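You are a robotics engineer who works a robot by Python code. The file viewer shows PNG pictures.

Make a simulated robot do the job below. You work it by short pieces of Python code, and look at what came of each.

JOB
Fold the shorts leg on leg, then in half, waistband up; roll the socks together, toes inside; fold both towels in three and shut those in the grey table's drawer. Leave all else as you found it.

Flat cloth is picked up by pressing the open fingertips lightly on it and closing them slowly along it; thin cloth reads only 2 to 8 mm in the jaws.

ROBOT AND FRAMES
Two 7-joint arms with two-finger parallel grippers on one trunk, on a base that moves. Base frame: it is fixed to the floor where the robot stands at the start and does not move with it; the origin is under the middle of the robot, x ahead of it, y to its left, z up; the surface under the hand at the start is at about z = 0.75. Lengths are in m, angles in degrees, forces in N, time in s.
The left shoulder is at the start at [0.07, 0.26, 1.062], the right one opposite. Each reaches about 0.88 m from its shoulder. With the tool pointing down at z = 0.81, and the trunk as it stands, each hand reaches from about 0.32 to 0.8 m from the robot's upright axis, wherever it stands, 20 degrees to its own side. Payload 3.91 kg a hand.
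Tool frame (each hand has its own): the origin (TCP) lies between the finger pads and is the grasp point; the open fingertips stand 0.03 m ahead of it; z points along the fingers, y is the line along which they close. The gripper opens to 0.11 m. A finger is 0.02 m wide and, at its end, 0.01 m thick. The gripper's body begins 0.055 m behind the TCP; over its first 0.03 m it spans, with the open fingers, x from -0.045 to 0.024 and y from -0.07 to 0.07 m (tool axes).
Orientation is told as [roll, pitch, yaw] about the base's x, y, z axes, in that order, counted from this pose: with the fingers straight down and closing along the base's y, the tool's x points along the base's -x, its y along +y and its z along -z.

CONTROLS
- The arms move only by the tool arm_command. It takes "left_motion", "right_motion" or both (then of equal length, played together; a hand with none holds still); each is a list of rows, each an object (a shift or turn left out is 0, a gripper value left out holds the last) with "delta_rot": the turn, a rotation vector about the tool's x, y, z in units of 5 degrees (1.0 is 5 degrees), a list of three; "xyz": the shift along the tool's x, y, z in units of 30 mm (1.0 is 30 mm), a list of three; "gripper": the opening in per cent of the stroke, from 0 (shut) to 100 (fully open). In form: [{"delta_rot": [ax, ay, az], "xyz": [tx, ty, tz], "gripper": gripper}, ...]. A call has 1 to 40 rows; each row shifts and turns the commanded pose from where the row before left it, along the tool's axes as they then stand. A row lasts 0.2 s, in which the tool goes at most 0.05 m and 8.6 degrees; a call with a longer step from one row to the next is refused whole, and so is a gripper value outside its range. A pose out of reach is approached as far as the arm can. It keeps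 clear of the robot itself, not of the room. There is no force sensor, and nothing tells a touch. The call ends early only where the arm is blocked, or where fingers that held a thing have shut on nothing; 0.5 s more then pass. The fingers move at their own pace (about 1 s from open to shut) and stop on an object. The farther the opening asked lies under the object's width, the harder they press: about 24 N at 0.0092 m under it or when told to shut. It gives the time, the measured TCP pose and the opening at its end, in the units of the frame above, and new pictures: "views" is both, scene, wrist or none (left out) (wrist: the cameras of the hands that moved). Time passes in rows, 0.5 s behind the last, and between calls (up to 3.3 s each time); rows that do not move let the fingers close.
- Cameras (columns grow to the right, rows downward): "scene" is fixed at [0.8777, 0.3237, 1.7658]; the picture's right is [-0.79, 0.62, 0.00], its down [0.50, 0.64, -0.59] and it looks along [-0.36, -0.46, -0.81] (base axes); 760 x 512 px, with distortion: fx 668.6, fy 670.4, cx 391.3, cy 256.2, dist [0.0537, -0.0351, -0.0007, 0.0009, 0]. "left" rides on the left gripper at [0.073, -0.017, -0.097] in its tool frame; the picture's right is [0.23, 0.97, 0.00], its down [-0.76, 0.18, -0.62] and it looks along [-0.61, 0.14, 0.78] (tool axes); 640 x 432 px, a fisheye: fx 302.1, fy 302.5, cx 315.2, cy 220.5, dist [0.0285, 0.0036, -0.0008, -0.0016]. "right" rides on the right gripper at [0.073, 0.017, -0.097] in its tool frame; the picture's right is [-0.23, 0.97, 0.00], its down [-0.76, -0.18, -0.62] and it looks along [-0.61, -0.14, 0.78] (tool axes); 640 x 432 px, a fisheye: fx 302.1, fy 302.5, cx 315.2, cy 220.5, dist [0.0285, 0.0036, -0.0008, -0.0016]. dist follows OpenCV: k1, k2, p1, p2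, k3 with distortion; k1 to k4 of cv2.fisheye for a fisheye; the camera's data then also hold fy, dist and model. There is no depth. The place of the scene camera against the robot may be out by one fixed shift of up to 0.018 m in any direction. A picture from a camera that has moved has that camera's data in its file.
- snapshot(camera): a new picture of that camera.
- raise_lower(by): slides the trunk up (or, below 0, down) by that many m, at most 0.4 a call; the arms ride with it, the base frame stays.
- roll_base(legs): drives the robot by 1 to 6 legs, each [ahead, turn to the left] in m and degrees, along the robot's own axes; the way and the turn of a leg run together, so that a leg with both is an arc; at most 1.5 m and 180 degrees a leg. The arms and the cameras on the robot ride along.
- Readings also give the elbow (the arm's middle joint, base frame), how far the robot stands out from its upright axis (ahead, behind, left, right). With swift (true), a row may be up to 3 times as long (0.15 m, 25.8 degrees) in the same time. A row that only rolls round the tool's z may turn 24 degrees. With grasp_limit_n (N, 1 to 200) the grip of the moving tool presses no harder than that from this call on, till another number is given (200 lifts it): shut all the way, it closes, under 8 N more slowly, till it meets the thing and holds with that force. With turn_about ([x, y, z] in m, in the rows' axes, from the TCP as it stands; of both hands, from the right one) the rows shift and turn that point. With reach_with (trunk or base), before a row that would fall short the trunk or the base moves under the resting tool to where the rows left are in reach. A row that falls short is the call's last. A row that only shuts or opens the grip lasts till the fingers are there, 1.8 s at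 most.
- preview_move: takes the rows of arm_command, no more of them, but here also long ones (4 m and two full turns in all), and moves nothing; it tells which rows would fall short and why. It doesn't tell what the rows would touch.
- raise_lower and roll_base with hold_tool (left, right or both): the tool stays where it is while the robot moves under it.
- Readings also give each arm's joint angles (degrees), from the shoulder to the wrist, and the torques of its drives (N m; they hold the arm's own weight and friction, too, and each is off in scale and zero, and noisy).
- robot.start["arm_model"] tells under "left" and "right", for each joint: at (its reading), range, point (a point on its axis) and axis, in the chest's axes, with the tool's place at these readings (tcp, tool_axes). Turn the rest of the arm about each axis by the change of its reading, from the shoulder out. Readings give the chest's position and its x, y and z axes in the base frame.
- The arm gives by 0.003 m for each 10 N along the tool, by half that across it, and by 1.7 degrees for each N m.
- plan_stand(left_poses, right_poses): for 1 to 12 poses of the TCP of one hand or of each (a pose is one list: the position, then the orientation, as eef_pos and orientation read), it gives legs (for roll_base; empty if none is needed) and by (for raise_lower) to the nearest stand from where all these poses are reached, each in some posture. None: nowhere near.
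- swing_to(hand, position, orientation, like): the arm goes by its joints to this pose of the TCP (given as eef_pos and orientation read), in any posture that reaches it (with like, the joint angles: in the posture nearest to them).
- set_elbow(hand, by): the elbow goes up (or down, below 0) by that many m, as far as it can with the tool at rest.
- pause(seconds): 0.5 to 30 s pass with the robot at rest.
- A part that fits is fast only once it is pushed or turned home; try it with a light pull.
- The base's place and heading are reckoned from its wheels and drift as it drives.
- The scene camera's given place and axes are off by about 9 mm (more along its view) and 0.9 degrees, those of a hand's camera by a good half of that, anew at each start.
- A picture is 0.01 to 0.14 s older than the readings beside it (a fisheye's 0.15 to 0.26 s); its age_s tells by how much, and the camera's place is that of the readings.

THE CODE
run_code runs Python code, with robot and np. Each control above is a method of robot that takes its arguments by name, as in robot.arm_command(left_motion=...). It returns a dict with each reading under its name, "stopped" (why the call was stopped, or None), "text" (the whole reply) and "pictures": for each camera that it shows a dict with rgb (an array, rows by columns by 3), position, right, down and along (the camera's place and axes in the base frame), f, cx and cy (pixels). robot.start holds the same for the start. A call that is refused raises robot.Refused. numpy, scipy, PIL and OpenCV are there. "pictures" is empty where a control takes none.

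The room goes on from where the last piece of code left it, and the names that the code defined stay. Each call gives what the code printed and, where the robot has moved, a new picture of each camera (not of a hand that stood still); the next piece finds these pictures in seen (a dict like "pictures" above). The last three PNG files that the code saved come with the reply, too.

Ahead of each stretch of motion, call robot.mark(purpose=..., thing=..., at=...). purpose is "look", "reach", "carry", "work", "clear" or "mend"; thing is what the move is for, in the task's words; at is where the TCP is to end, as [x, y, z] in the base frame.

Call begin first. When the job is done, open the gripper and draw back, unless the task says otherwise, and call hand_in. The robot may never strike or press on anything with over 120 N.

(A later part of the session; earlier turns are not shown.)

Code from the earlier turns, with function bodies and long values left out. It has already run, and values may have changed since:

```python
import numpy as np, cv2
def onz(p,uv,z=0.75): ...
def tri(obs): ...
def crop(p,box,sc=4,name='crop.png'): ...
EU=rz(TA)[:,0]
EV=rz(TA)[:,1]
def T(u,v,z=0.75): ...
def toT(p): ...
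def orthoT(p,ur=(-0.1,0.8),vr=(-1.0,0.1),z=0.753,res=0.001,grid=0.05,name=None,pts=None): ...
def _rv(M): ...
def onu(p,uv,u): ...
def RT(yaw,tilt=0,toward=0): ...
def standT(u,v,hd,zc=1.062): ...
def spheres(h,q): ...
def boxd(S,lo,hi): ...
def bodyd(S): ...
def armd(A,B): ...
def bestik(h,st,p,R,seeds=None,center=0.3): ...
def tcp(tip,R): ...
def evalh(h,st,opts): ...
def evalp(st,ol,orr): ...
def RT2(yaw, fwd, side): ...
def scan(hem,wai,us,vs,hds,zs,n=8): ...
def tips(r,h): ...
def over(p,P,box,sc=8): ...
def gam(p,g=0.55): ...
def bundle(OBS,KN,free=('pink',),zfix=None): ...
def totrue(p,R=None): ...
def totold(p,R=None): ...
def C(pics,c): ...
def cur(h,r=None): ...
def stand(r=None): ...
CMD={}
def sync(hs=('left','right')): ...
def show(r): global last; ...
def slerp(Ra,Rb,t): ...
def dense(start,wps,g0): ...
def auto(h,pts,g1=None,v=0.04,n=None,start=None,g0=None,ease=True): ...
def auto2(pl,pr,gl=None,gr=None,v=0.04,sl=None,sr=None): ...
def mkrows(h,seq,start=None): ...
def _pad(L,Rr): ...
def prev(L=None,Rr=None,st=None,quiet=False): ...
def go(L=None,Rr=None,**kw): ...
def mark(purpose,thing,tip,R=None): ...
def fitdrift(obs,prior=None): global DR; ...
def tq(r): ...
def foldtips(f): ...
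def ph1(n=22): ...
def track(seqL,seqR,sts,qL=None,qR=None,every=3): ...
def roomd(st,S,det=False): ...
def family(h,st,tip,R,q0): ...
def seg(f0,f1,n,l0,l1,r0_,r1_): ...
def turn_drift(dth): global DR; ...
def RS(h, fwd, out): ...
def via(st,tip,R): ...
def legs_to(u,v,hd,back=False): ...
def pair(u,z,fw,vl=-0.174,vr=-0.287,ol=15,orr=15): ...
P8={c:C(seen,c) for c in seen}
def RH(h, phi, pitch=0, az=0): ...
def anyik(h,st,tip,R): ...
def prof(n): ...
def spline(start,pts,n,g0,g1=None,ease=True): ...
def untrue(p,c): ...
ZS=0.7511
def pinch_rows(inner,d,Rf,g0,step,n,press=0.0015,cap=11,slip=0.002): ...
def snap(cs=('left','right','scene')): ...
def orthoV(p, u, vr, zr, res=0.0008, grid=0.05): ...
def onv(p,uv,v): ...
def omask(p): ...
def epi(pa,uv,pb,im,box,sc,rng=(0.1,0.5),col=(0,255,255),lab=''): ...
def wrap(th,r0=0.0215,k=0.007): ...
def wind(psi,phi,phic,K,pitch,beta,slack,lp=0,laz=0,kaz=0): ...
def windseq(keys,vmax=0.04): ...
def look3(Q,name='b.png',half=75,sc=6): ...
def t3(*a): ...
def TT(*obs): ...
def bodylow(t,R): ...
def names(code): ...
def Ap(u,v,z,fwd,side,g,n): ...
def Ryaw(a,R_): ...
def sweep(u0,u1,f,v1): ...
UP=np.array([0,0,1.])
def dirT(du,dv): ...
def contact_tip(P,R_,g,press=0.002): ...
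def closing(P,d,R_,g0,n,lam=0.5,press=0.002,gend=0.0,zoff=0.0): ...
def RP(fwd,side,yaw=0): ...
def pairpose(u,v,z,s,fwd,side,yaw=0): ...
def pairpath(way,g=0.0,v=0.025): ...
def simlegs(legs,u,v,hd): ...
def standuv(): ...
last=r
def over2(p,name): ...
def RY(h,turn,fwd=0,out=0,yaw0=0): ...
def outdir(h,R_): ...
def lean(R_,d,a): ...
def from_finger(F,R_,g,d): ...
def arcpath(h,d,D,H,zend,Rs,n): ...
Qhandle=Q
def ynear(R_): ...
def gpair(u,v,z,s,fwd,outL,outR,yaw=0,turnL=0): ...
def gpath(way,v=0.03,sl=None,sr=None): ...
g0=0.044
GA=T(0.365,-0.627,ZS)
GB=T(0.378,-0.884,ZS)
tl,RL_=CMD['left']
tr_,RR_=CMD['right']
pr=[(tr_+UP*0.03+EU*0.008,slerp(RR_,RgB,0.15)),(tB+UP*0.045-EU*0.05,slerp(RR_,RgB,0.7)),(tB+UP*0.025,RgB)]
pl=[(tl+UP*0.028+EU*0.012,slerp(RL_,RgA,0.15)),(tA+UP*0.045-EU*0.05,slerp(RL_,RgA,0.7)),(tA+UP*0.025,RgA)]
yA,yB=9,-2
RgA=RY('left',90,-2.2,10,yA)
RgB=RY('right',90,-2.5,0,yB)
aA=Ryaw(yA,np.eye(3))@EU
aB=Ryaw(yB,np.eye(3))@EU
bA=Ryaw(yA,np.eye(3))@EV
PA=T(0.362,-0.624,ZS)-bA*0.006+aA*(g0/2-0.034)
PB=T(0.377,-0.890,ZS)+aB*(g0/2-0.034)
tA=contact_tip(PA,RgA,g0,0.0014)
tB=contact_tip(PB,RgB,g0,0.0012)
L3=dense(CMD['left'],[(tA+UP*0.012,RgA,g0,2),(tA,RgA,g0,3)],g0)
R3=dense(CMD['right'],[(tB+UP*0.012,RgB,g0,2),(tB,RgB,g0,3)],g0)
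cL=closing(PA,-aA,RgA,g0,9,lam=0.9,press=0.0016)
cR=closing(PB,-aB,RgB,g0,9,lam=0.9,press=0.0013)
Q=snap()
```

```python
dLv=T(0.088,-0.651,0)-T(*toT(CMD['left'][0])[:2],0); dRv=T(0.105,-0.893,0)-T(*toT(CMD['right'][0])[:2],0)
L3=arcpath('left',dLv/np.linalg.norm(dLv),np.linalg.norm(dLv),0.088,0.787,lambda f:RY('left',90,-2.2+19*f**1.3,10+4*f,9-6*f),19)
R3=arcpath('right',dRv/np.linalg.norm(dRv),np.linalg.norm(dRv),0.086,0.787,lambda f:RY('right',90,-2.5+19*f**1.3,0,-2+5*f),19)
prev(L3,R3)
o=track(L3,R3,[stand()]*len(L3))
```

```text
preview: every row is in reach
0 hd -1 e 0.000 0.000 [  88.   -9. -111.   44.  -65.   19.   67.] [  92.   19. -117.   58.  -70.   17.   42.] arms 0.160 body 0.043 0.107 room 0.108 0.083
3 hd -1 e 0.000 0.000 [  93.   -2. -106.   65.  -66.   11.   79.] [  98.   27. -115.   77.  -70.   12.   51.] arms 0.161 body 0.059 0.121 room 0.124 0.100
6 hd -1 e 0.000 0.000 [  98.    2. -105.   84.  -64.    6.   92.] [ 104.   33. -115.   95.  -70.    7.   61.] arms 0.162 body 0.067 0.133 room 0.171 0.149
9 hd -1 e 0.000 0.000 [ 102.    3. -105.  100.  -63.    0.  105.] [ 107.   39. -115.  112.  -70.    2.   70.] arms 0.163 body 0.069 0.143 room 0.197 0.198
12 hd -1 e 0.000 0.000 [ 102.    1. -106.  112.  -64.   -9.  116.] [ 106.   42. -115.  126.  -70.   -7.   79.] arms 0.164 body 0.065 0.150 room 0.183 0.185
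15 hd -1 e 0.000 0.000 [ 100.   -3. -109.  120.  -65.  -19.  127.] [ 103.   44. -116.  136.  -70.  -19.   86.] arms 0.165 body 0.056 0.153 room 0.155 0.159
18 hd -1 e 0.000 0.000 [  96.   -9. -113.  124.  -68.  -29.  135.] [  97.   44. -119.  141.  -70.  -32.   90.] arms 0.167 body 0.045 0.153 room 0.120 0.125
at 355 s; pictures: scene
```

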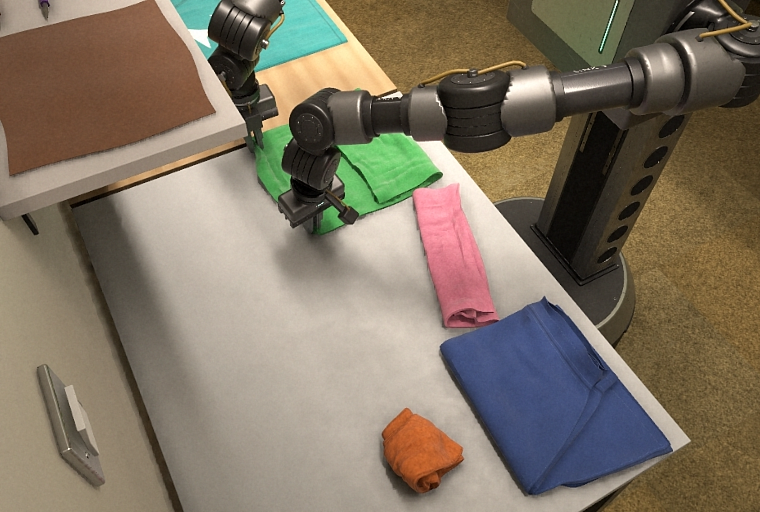

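```python
mark('work','green towel',*L3[-1][:2])
r=go(L3,R3)
Q=snap()
Qhandle2=Q
a=orthoT(Q['scene'],(-0.02,0.30),(-0.98,-0.55),0.768,0.0005,0.05,'a.png')
```

```text
t 359.0 stopped None | standT [-0.291 -0.608  1.134] -0.6
  left tip [ 0.087 -0.652  0.787] err [-0.9 -1.5  0.1] 0.2 rpyT [ 17. -14. -87.] gap 0.0042 q [95, -8, -111, 123, -70, -29, 135]
  right tip [ 0.104 -0.892  0.788] err [-1.3  1.   0.8] 0.3 rpyT [-16.  -0.  93.] gap 0.0064 q [97, 44, -118, 142, -71, -31, 91]
at 359 s; pictures: scene, right, left, a.png
```

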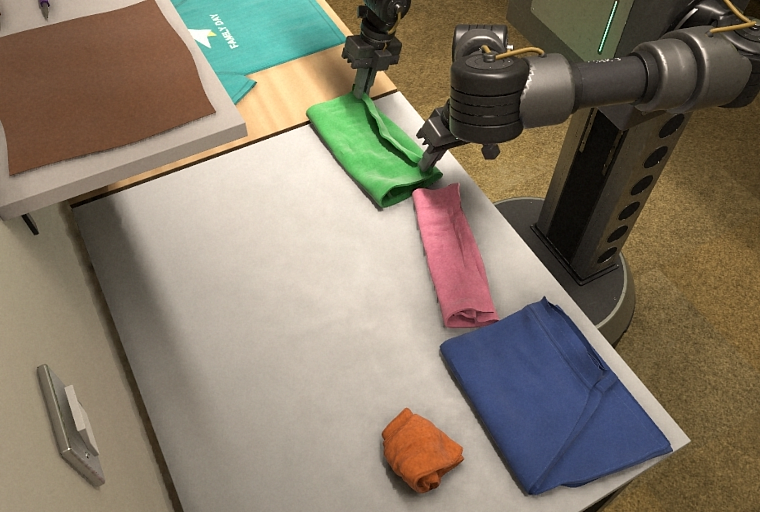

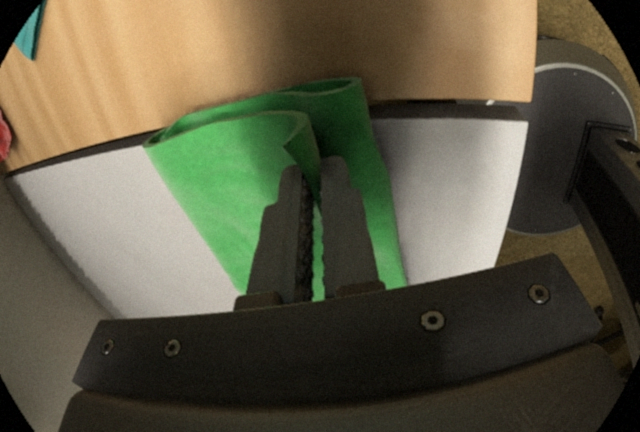

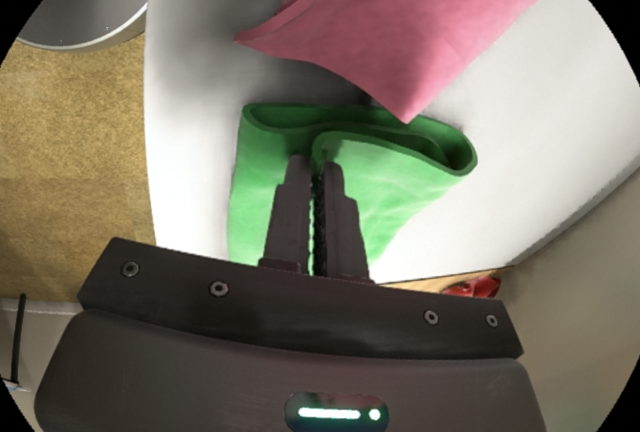

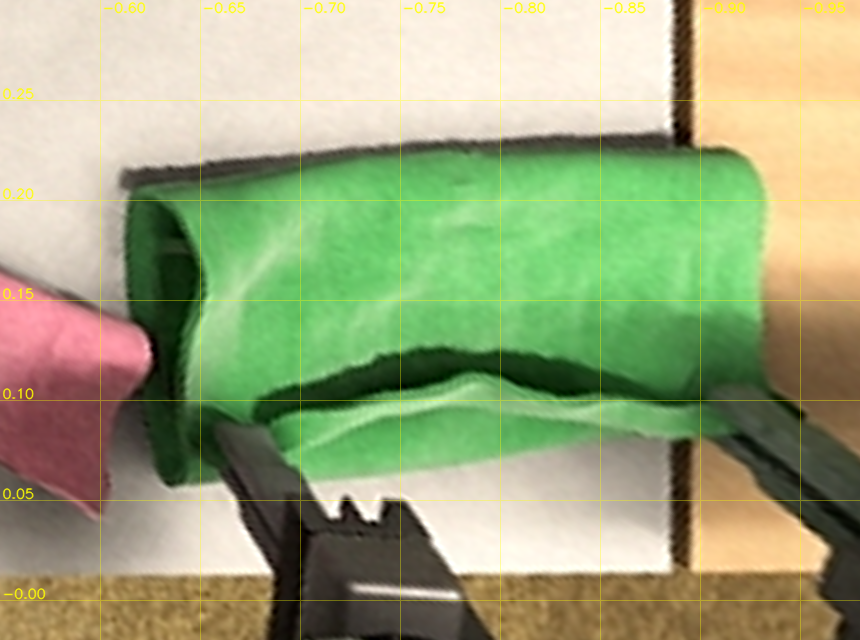

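```python
tl,RL_=CMD['left']; tr_,RR_=CMD['right']
for fL,oL,fR,oR in [(38,22,38,22),(34,20,34,26),(42,26,42,32)]:
    RL2=RY('left',90,fL,oL,3); RR2=RY('right',90,fR,oR,3)
    tl2=T(0.086,-0.650,0.784); tr2=T(0.103,-0.895,0.784)
    L3,R3=auto2([(tl2,RL2)],[(tr2,RR2)],0.0,0.0)
    prev(L3,R3)
    o=track(L3,R3,[stand()]*len(L3),every=20)
    print(bodylow(tl2,RL2),bodylow(tr2,RR2))
```

```text
preview: left hand would fall short: row 5 (row 5: joint 2, 5 at its end (1 is at the shoulder); short by 0.004 m and 4.0 degrees; another posture of the arm reaches the last pose; with reach_with the robot looks for a place from which the rows are in reach)
0 hd -1 e 0.000 0.000 [  97.  -10. -114.  125.  -69.  -32.  139.] [  95.   47. -118.  142.  -69.  -34.   88.] arms 0.170 body 0.042 0.158 room 0.118 0.123
5 hd -1 e 0.027 0.000 [  96.  -23. -126.  128.  -84.  -51.  171.] [ 44.  77. -83. 142. -17. -44.  25.] arms 0.199 body 0.015 0.178 room 0.088 0.084
0.046054867249346376 0.046054867249346376
preview: every row is in reach
0 hd -1 e 0.000 0.000 [  97.  -10. -114.  124.  -69.  -31.  138.] [  95.   47. -117.  142.  -69.  -34.   87.] arms 0.171 body 0.043 0.159 room 0.118 0.123
5 hd -1 e 0.011 0.000 [  96.  -23. -124.  129.  -84.  -47.  169.] [ 47.  78. -82. 140. -23. -35.  32.] arms 0.205 body 0.014 0.189 room 0.094 0.087
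0.05412709700023244 0.05053353773252123
preview: left hand would fall short: row 5, 6 (row 5: joint 2, 5, 7 at its end (1 is at the shoulder); short by 0.003 m and 5.0 degrees; another posture of the arm reaches the last pose; with reach_with the robot looks for a place from which the rows are in reach)
0 hd -1 e 0.000 0.000 [  97.  -10. -114.  125.  -69.  -32.  139.] [  95.   47. -117.  142.  -69.  -34.   88.] arms 0.171 body 0.042 0.159 room 0.118 0.123
6 hd -1 e 0.044 0.000 [  94.  -23. -128.  126.  -84.  -56.  172.] [ 30.  80. -79. 139.   4. -33.  14.] arms 0.203 body 0.015 0.189 room 0.078 0.068
0.0370547524111845 0.03402900920746066
at 359 s; pictures: scene
```

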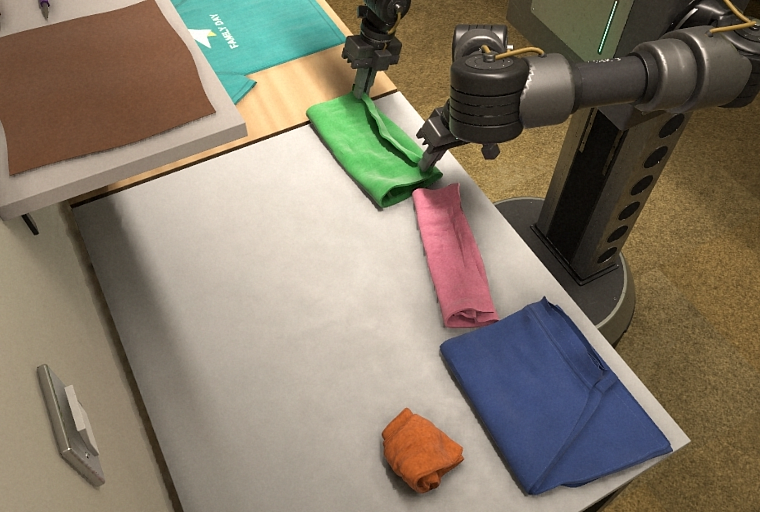

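```python
tl2=T(0.086,-0.650,0.780); tr2=T(0.103,-0.894,0.780)
RL2=RY('left',90,5,12,3); RR2=RY('right',90,5,3,3)
L3=dense(CMD['left'],[(tl2,RL_,0.0,1),(tl2-EU*0.025+UP*0.001,RL2,0.05,5)],0.0)
R3=dense(CMD['right'],[(tr2,RR_,0.0,1),(tr2-EU*0.025+UP*0.001,RR2,0.05,5)],0.0)
prev(L3,R3)
mark('clear','green towel',*L3[-1][:2])
r=go(L3,R3)
Q=snap()
crop(gam(Q['left'],0.8),(200,70,480,280),4,'a.png')
crop(gam(Q['right'],0.6),(140,50,440,280),4,'b.png')
crop(Q['scene'],(295,70,465,220),6,'c.png')
```

```text
preview: every row is in reach
t 360.9 stopped None | standT [-0.291 -0.608  1.134] -0.6
  left tip [ 0.06  -0.652  0.781] err [-0.6 -2.1  0.5] 0.1 rpyT [  5. -12. -87.] gap 0.0495 q [93, -4, -108, 121, -66, -18, 126]
  right tip [ 0.077 -0.893  0.782] err [-1.   0.7  0.7] 0.1 rpyT [-5. -3. 93.] gap 0.0502 q [97, 48, -116, 138, -68, -17, 83]
at 361 s; pictures: scene, right, left, a.png, b.png, c.png
```

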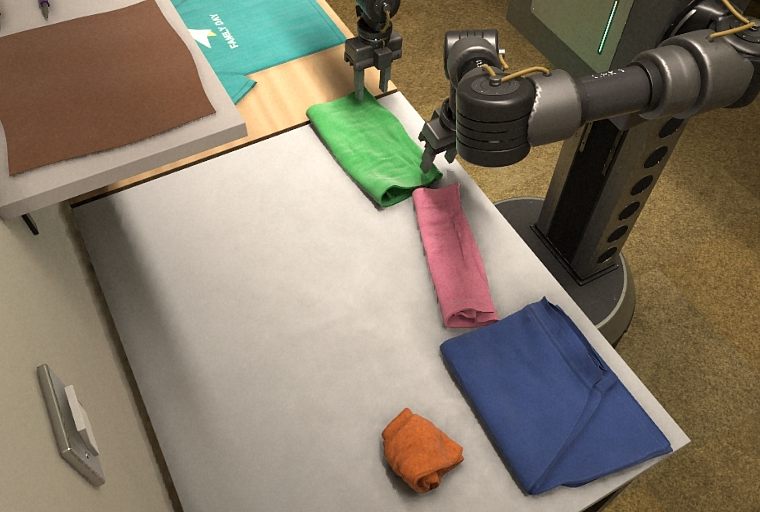

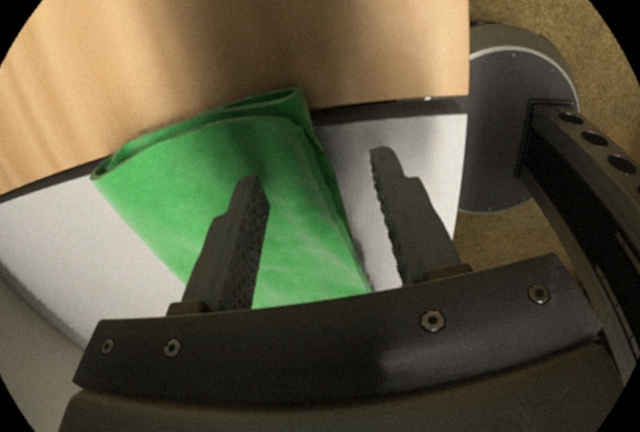

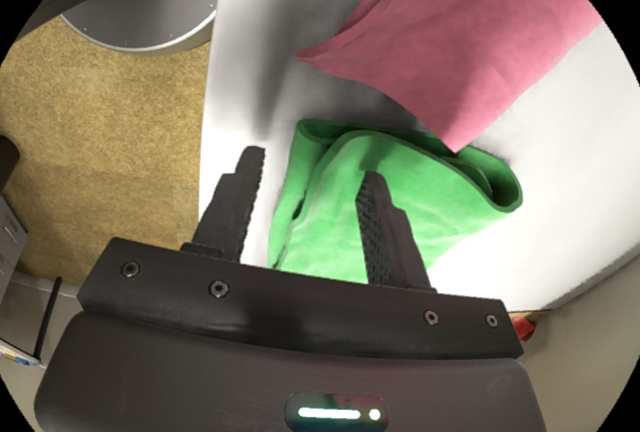

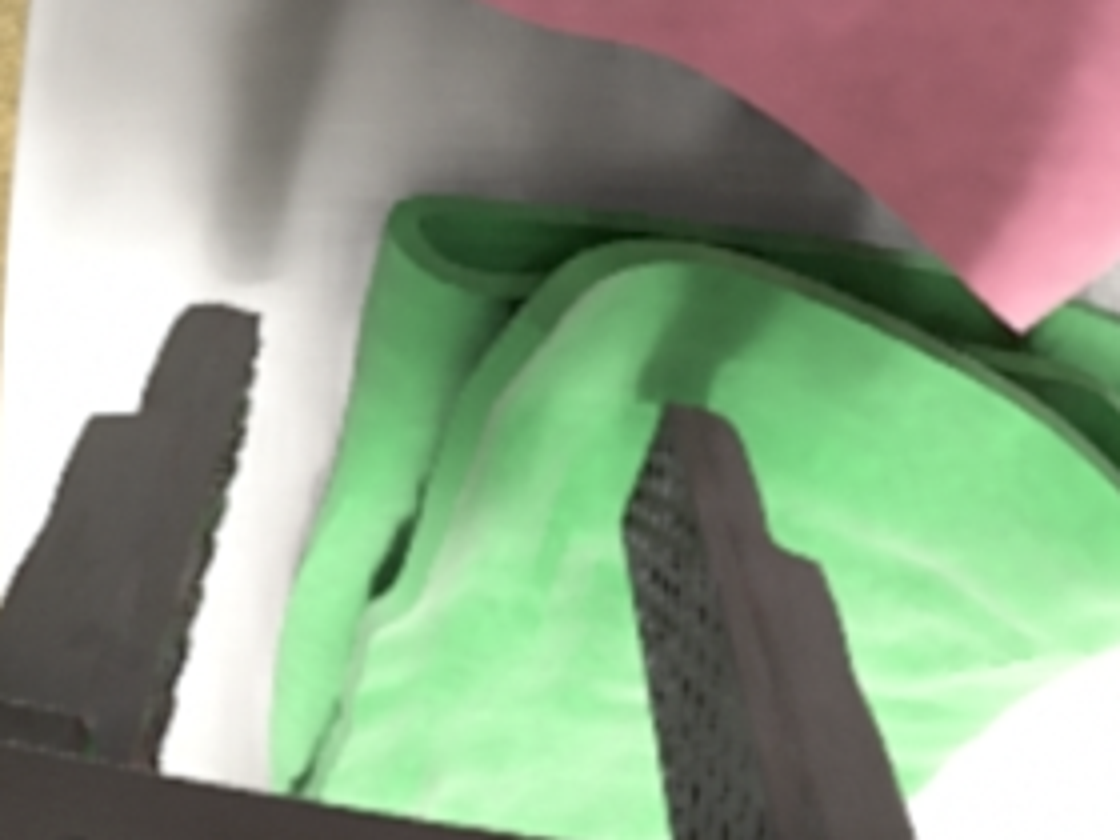

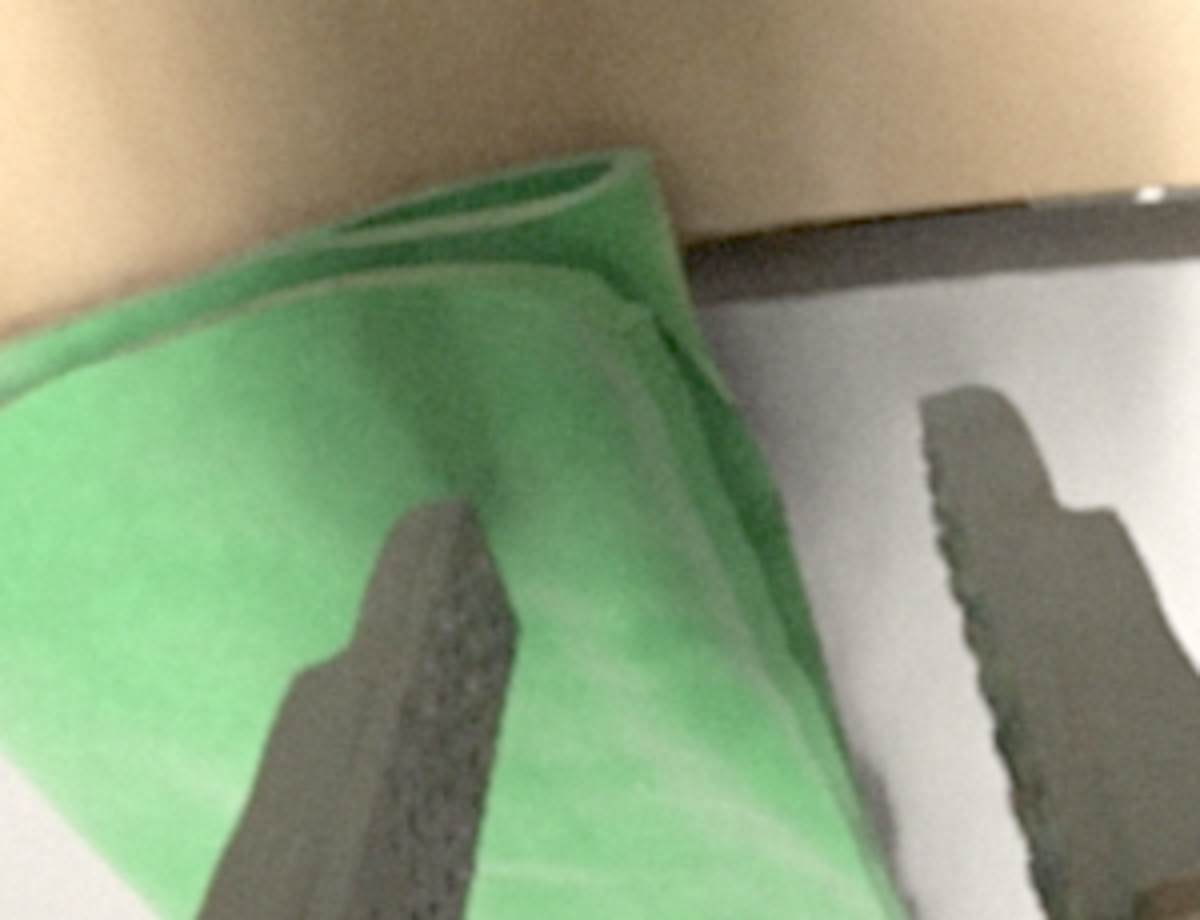

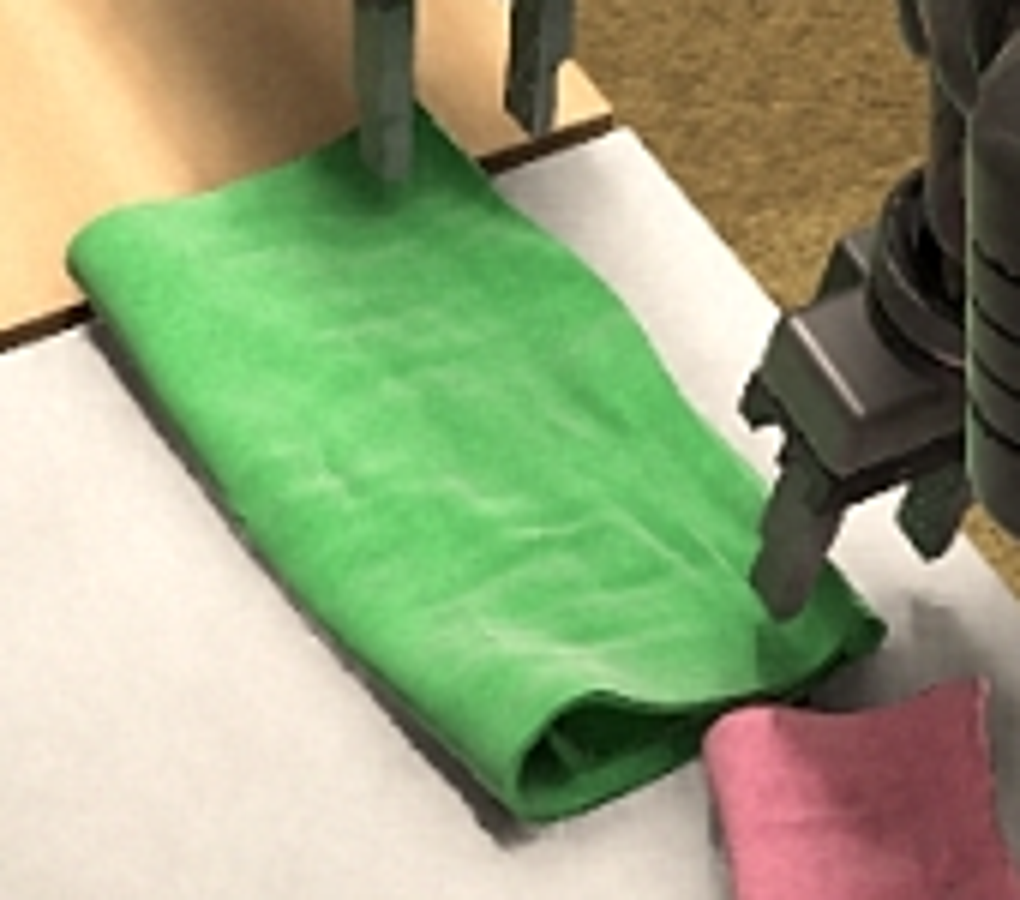

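```python
Q=snap()
from PIL import Image
for k in Q: 
    Image.fromarray(Q[k]['rgb']).save(f'/tmp/c_{k}.png')
print(cur('left')[0], toT(cur('left')[0]), toT(cur('right')[0]), standuv())
```

```text
[ 0.242 -0.324  0.781] [ 0.06  -0.652  0.781] [ 0.077 -0.893  0.782] (np.float64(-0.29088519249937655), np.float64(-0.6080542136919875), np.float64(-0.6378638769773382))
at 361 s; pictures: c_left.png, c_right.png, c_scene.png
```

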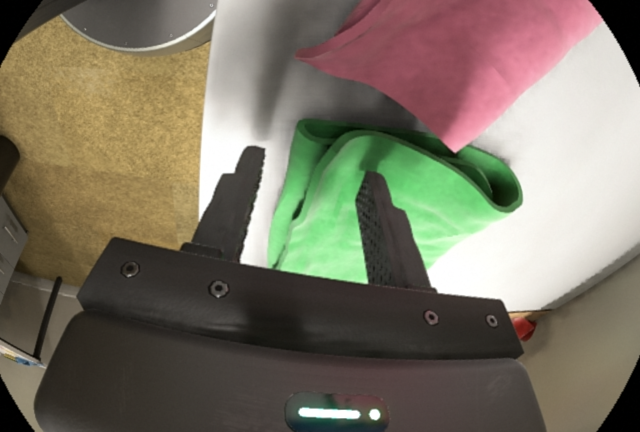

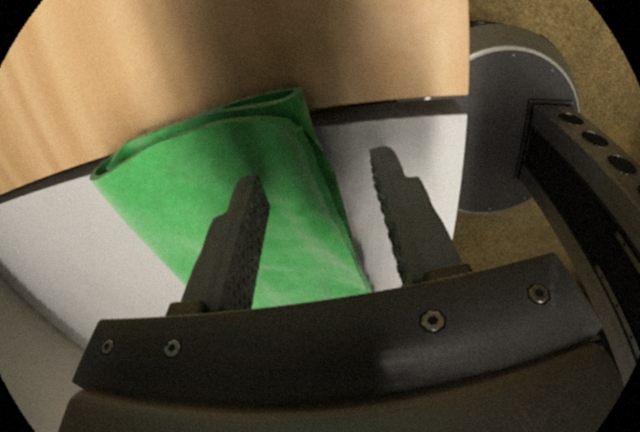

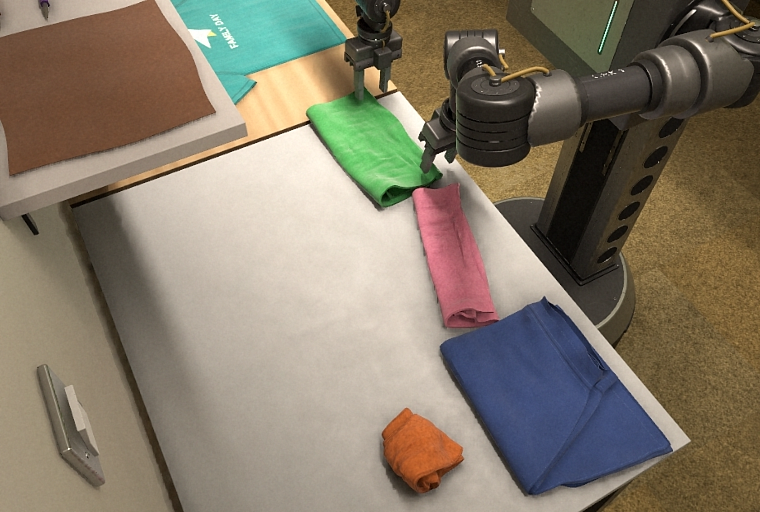

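```python
import inspect
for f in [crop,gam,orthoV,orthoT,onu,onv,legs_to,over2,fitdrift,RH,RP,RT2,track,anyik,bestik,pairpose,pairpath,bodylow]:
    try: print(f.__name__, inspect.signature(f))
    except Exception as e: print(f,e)
Image.fromarray(Qhandle['right']['rgb']).resize((1280,864)).save('/tmp/h1.png')
Image.fromarray(P8['left']['rgb']).resize((1280,864)).save('/tmp/h2.png')
for p in [Qhandle['right'],P8['left']]:
    print(toT(p['position']), p['along'])
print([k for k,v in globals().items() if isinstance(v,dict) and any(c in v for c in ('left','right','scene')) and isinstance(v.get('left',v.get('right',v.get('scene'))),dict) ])
```

```text
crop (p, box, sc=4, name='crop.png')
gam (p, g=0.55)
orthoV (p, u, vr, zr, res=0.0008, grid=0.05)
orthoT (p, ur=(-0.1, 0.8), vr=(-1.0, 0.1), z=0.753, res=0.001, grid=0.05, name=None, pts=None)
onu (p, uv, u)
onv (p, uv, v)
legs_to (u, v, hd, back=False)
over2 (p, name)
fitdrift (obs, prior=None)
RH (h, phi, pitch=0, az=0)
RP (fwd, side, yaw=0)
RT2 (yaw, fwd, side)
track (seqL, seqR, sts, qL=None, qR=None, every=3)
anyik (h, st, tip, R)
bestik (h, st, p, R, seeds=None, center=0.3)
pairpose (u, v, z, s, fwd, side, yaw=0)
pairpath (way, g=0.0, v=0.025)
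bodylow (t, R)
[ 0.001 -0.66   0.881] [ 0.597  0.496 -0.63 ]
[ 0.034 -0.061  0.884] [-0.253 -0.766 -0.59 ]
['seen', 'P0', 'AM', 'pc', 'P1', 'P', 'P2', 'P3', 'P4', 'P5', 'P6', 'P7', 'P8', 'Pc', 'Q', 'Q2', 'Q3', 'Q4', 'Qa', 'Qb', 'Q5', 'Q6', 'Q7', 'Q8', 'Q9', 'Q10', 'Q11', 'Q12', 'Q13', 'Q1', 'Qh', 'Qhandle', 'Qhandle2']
at 361 s; pictures: h1.png, h2.png
```

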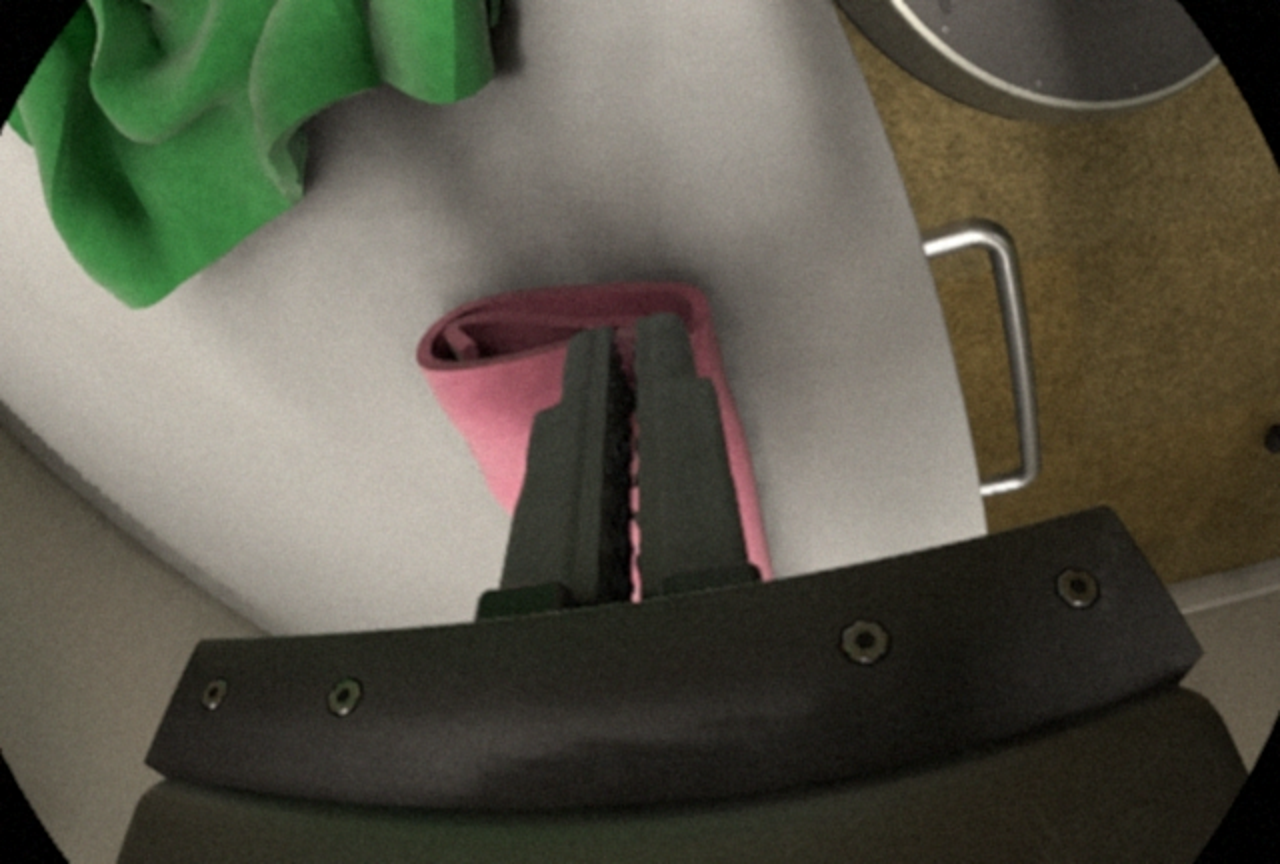

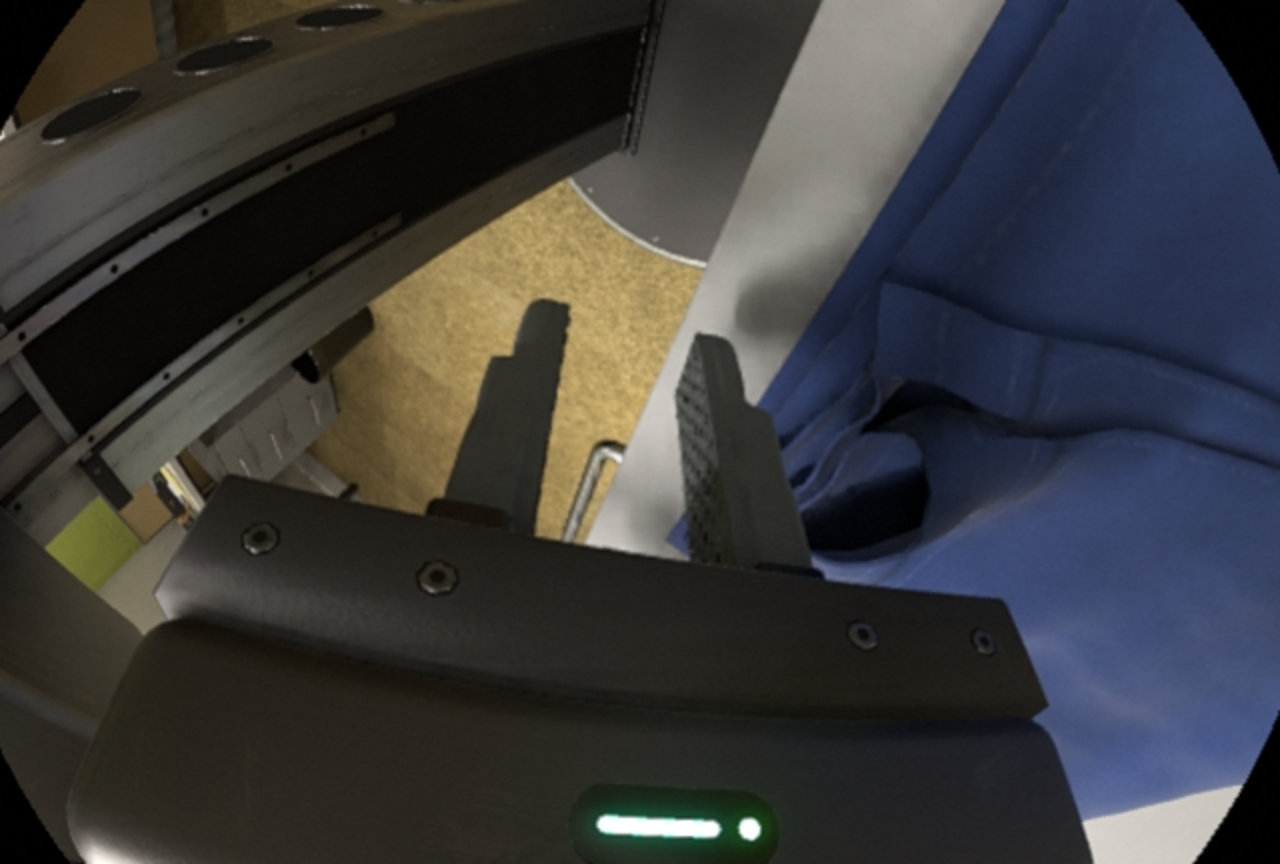

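```python
r_=tri([(Qhandle['right'],(1025/2,482/2)),(P8['left'],(604/2,448/2))])
print(r_)
X=r_[0] if isinstance(r_,tuple) else r_
print(toT(X))
z=X[2]
for uv in [(995/2,235/2),(1025/2,482/2),(1015/2,350/2),(930/2,248/2)]:
    print(toT(onz(Qhandle['right'],uv,z)))
for k in Qhandle2: print(k,toT(Qhandle2[k]['position']))
Image.fromarray(Qhandle2['right']['rgb']).resize((1280,864)).save('/tmp/h1.png')
Image.fromarray(Qhandle2['left']['rgb']).resize((1280,864)).save('/tmp/h2.png')
```

```text
(array([ 0.194, -0.031,  0.671]), [[3.7, 0.1], [3.0, 1.5]])
[-0.028 -0.368  0.671]
[[-0.027 -0.526  0.671]]
[[-0.023 -0.37   0.671]]
[[-0.026 -0.467  0.671]]
[[-0.001 -0.529  0.671]]
left [ 0.027 -0.553  0.885]
right [ 0.058 -0.963  0.896]
scene [0.605 0.089 1.769]
at 361 s; pictures: h1.png, h2.png
```

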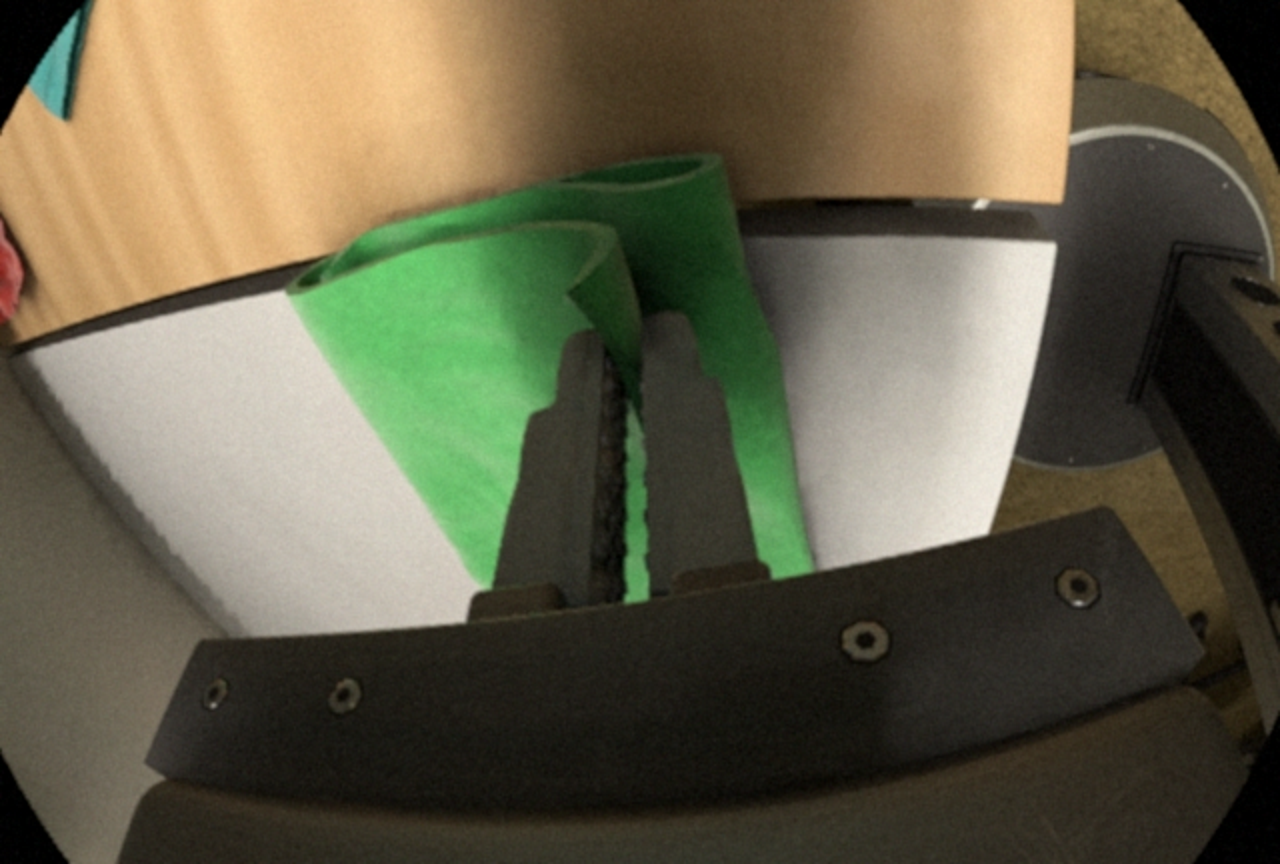

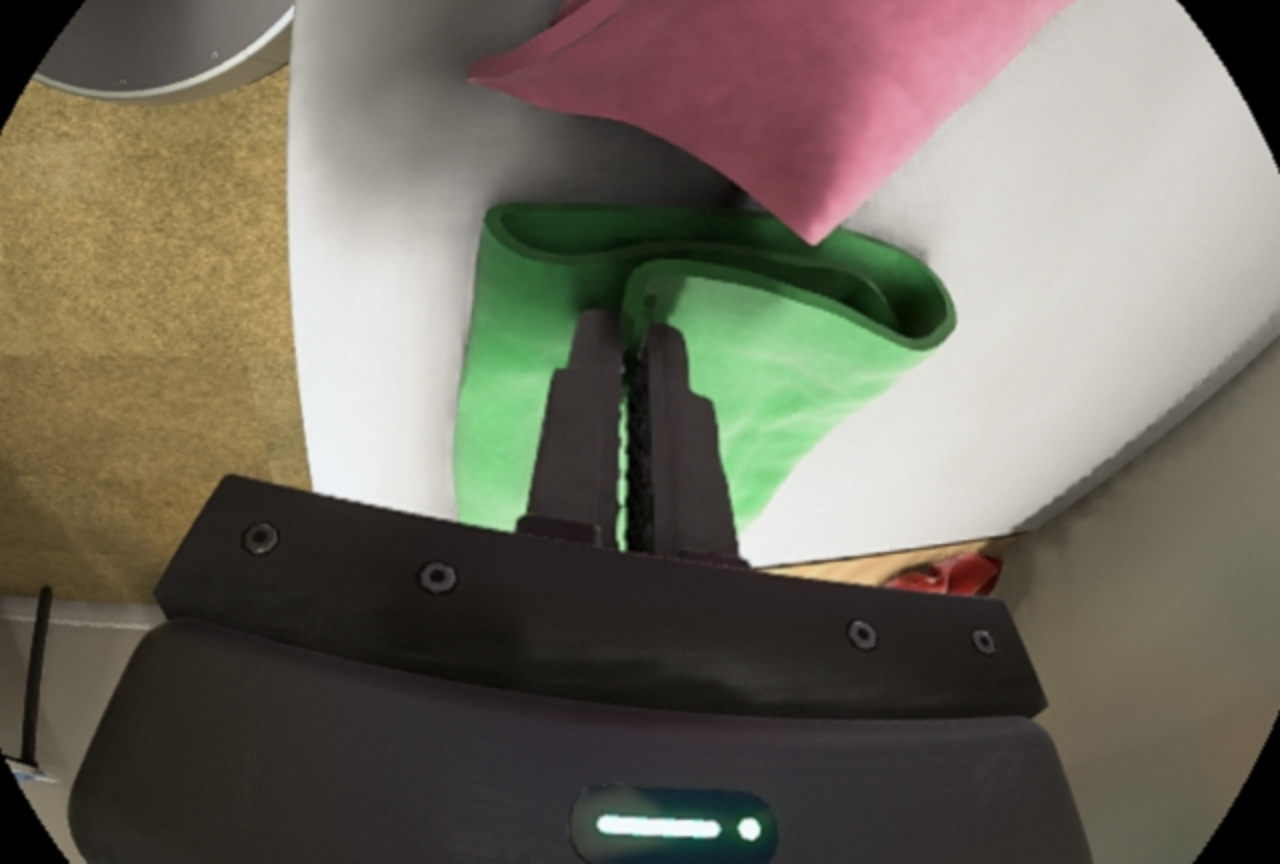

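```python
names=['P0', 'pc', 'P1', 'P', 'P2', 'P3', 'P4', 'P5', 'P6', 'P7', 'P8', 'Pc', 'Q', 'Q2', 'Q3', 'Q4', 'Qa', 'Qb', 'Q5', 'Q6', 'Q7', 'Q8', 'Q9', 'Q10', 'Q11', 'Q12', 'Q13', 'Q1', 'Qh']
for n in names:
    d=globals()[n]
    for h in ('left','right'):
        if h in d and 'position' in d[h]:
            print(n,h,toT(np.array(d[h]['position'])), np.round(d[h]['along'],2))
import dis
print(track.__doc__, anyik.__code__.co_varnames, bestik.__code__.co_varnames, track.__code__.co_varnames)
print(last['text'])
```

```text
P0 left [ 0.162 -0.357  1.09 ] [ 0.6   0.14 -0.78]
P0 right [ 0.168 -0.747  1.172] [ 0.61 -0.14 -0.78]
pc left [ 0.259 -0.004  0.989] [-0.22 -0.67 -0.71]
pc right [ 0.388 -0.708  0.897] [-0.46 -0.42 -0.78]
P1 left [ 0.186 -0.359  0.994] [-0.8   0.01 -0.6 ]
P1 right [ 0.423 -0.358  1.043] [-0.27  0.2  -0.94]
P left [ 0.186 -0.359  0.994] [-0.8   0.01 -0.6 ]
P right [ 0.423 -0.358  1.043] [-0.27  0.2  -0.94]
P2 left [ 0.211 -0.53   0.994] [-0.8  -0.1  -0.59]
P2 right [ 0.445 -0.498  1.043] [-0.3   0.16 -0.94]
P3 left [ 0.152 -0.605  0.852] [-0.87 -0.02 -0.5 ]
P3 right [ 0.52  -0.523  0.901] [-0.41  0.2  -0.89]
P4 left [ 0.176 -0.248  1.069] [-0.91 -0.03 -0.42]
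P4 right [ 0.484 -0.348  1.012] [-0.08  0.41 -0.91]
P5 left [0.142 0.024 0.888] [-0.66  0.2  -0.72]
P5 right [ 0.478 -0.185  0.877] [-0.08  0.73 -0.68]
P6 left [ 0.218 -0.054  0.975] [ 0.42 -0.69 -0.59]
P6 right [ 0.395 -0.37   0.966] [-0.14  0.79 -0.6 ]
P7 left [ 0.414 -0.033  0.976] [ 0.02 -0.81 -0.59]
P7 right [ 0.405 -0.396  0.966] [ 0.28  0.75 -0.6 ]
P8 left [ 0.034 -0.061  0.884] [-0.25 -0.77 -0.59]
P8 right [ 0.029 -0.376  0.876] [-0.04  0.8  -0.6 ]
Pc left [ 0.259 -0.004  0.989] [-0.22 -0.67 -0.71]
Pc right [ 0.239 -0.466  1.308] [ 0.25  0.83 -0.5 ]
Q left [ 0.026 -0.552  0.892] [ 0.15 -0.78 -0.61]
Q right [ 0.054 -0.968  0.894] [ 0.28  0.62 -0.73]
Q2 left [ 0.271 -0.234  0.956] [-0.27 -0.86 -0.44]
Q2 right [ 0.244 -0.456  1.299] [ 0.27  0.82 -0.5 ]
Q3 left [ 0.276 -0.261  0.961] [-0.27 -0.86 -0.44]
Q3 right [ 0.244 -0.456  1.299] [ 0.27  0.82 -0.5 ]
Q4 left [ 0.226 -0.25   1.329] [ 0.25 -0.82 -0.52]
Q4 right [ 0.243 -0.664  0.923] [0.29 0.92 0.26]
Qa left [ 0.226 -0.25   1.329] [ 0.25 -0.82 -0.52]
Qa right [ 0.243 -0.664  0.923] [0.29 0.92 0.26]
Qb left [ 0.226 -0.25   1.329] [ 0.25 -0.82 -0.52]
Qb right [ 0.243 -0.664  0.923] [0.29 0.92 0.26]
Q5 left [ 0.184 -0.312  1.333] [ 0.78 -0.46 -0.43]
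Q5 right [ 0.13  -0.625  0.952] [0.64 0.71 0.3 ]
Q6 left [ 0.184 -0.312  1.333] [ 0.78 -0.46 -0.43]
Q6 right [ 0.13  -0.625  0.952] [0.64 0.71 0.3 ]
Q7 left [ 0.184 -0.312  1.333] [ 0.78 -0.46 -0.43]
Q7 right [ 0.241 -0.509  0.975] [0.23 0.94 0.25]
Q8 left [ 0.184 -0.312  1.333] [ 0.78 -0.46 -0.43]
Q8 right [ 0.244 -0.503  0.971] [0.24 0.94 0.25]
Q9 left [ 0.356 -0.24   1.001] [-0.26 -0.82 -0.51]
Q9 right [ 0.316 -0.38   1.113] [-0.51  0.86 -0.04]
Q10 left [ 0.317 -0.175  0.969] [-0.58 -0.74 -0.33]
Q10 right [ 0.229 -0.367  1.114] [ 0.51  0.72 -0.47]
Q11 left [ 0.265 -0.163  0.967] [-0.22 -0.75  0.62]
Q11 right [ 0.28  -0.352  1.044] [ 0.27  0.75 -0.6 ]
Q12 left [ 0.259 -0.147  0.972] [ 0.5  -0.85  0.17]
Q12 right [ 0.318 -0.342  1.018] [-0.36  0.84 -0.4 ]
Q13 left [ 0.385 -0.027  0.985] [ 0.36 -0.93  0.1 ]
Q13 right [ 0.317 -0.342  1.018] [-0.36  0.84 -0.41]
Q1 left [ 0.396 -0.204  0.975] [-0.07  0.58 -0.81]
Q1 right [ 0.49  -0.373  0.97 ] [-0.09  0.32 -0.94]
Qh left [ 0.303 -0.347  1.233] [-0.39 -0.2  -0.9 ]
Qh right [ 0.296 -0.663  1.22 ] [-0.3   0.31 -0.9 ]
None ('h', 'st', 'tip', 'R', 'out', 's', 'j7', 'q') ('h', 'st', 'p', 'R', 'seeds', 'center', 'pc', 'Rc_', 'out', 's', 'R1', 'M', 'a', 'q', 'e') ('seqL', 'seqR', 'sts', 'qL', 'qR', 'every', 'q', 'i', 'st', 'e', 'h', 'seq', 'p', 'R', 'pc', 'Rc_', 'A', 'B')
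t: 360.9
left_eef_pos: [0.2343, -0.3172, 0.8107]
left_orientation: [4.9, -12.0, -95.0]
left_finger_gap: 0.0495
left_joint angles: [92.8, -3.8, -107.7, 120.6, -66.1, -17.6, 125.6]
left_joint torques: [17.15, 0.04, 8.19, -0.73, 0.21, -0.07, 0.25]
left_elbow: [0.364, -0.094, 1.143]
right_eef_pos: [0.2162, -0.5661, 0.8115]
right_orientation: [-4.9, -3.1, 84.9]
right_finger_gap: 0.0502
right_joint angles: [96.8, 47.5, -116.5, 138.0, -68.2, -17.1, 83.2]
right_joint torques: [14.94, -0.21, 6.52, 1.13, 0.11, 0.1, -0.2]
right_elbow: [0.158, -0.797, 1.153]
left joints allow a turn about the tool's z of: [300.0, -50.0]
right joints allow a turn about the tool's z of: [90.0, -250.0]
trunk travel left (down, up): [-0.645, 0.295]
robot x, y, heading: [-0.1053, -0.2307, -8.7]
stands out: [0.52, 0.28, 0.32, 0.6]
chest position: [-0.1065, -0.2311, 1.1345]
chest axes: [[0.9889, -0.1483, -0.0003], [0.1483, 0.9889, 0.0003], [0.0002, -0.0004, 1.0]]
at 361 s; pictures: none, as the robot has not moved
```

```python
orthoT(Q['scene'],(-0.08,0.45),(-1.1,-0.2),0.762,0.0007,0.05,'/tmp/o.png')
st=standT(-0.53,-0.56,0,1.10)
print(anyik('left',st,T(0.13,-0.66,0.75),RY('left',0,20,10,0)))
print(np.round(RY('left',0,20,10,0),2), np.round(RH('left',0,30),2), np.round(RP(20,10,0),2))
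print(stand(), st)
```

```text
(np.float64(0.0312299261980376), array([ 79.953, -13.631, -84.89 ,  42.143, -66.868, -22.121, -39.35 ]))
[[ 0.94 -0.14  0.32]
 [-0.07 -0.98 -0.21]
 [ 0.34  0.17 -0.93]] [[-0.07 -0.99 -0.12]
 [-0.5   0.14 -0.86]
 [ 0.87  0.   -0.5 ]] [[ 0.93 -0.2   0.31]
 [-0.13 -0.97 -0.22]
 [ 0.34  0.16 -0.93]]
(np.float64(-0.10017910827322575), np.float64(-0.23195327761943482), np.float64(-8.637863876977338), 1.1345) (np.float64(-0.3302790129706689), np.float64(-0.15108837498644467), -8.0, 1.1)
at 361 s; pictures: o.png
```

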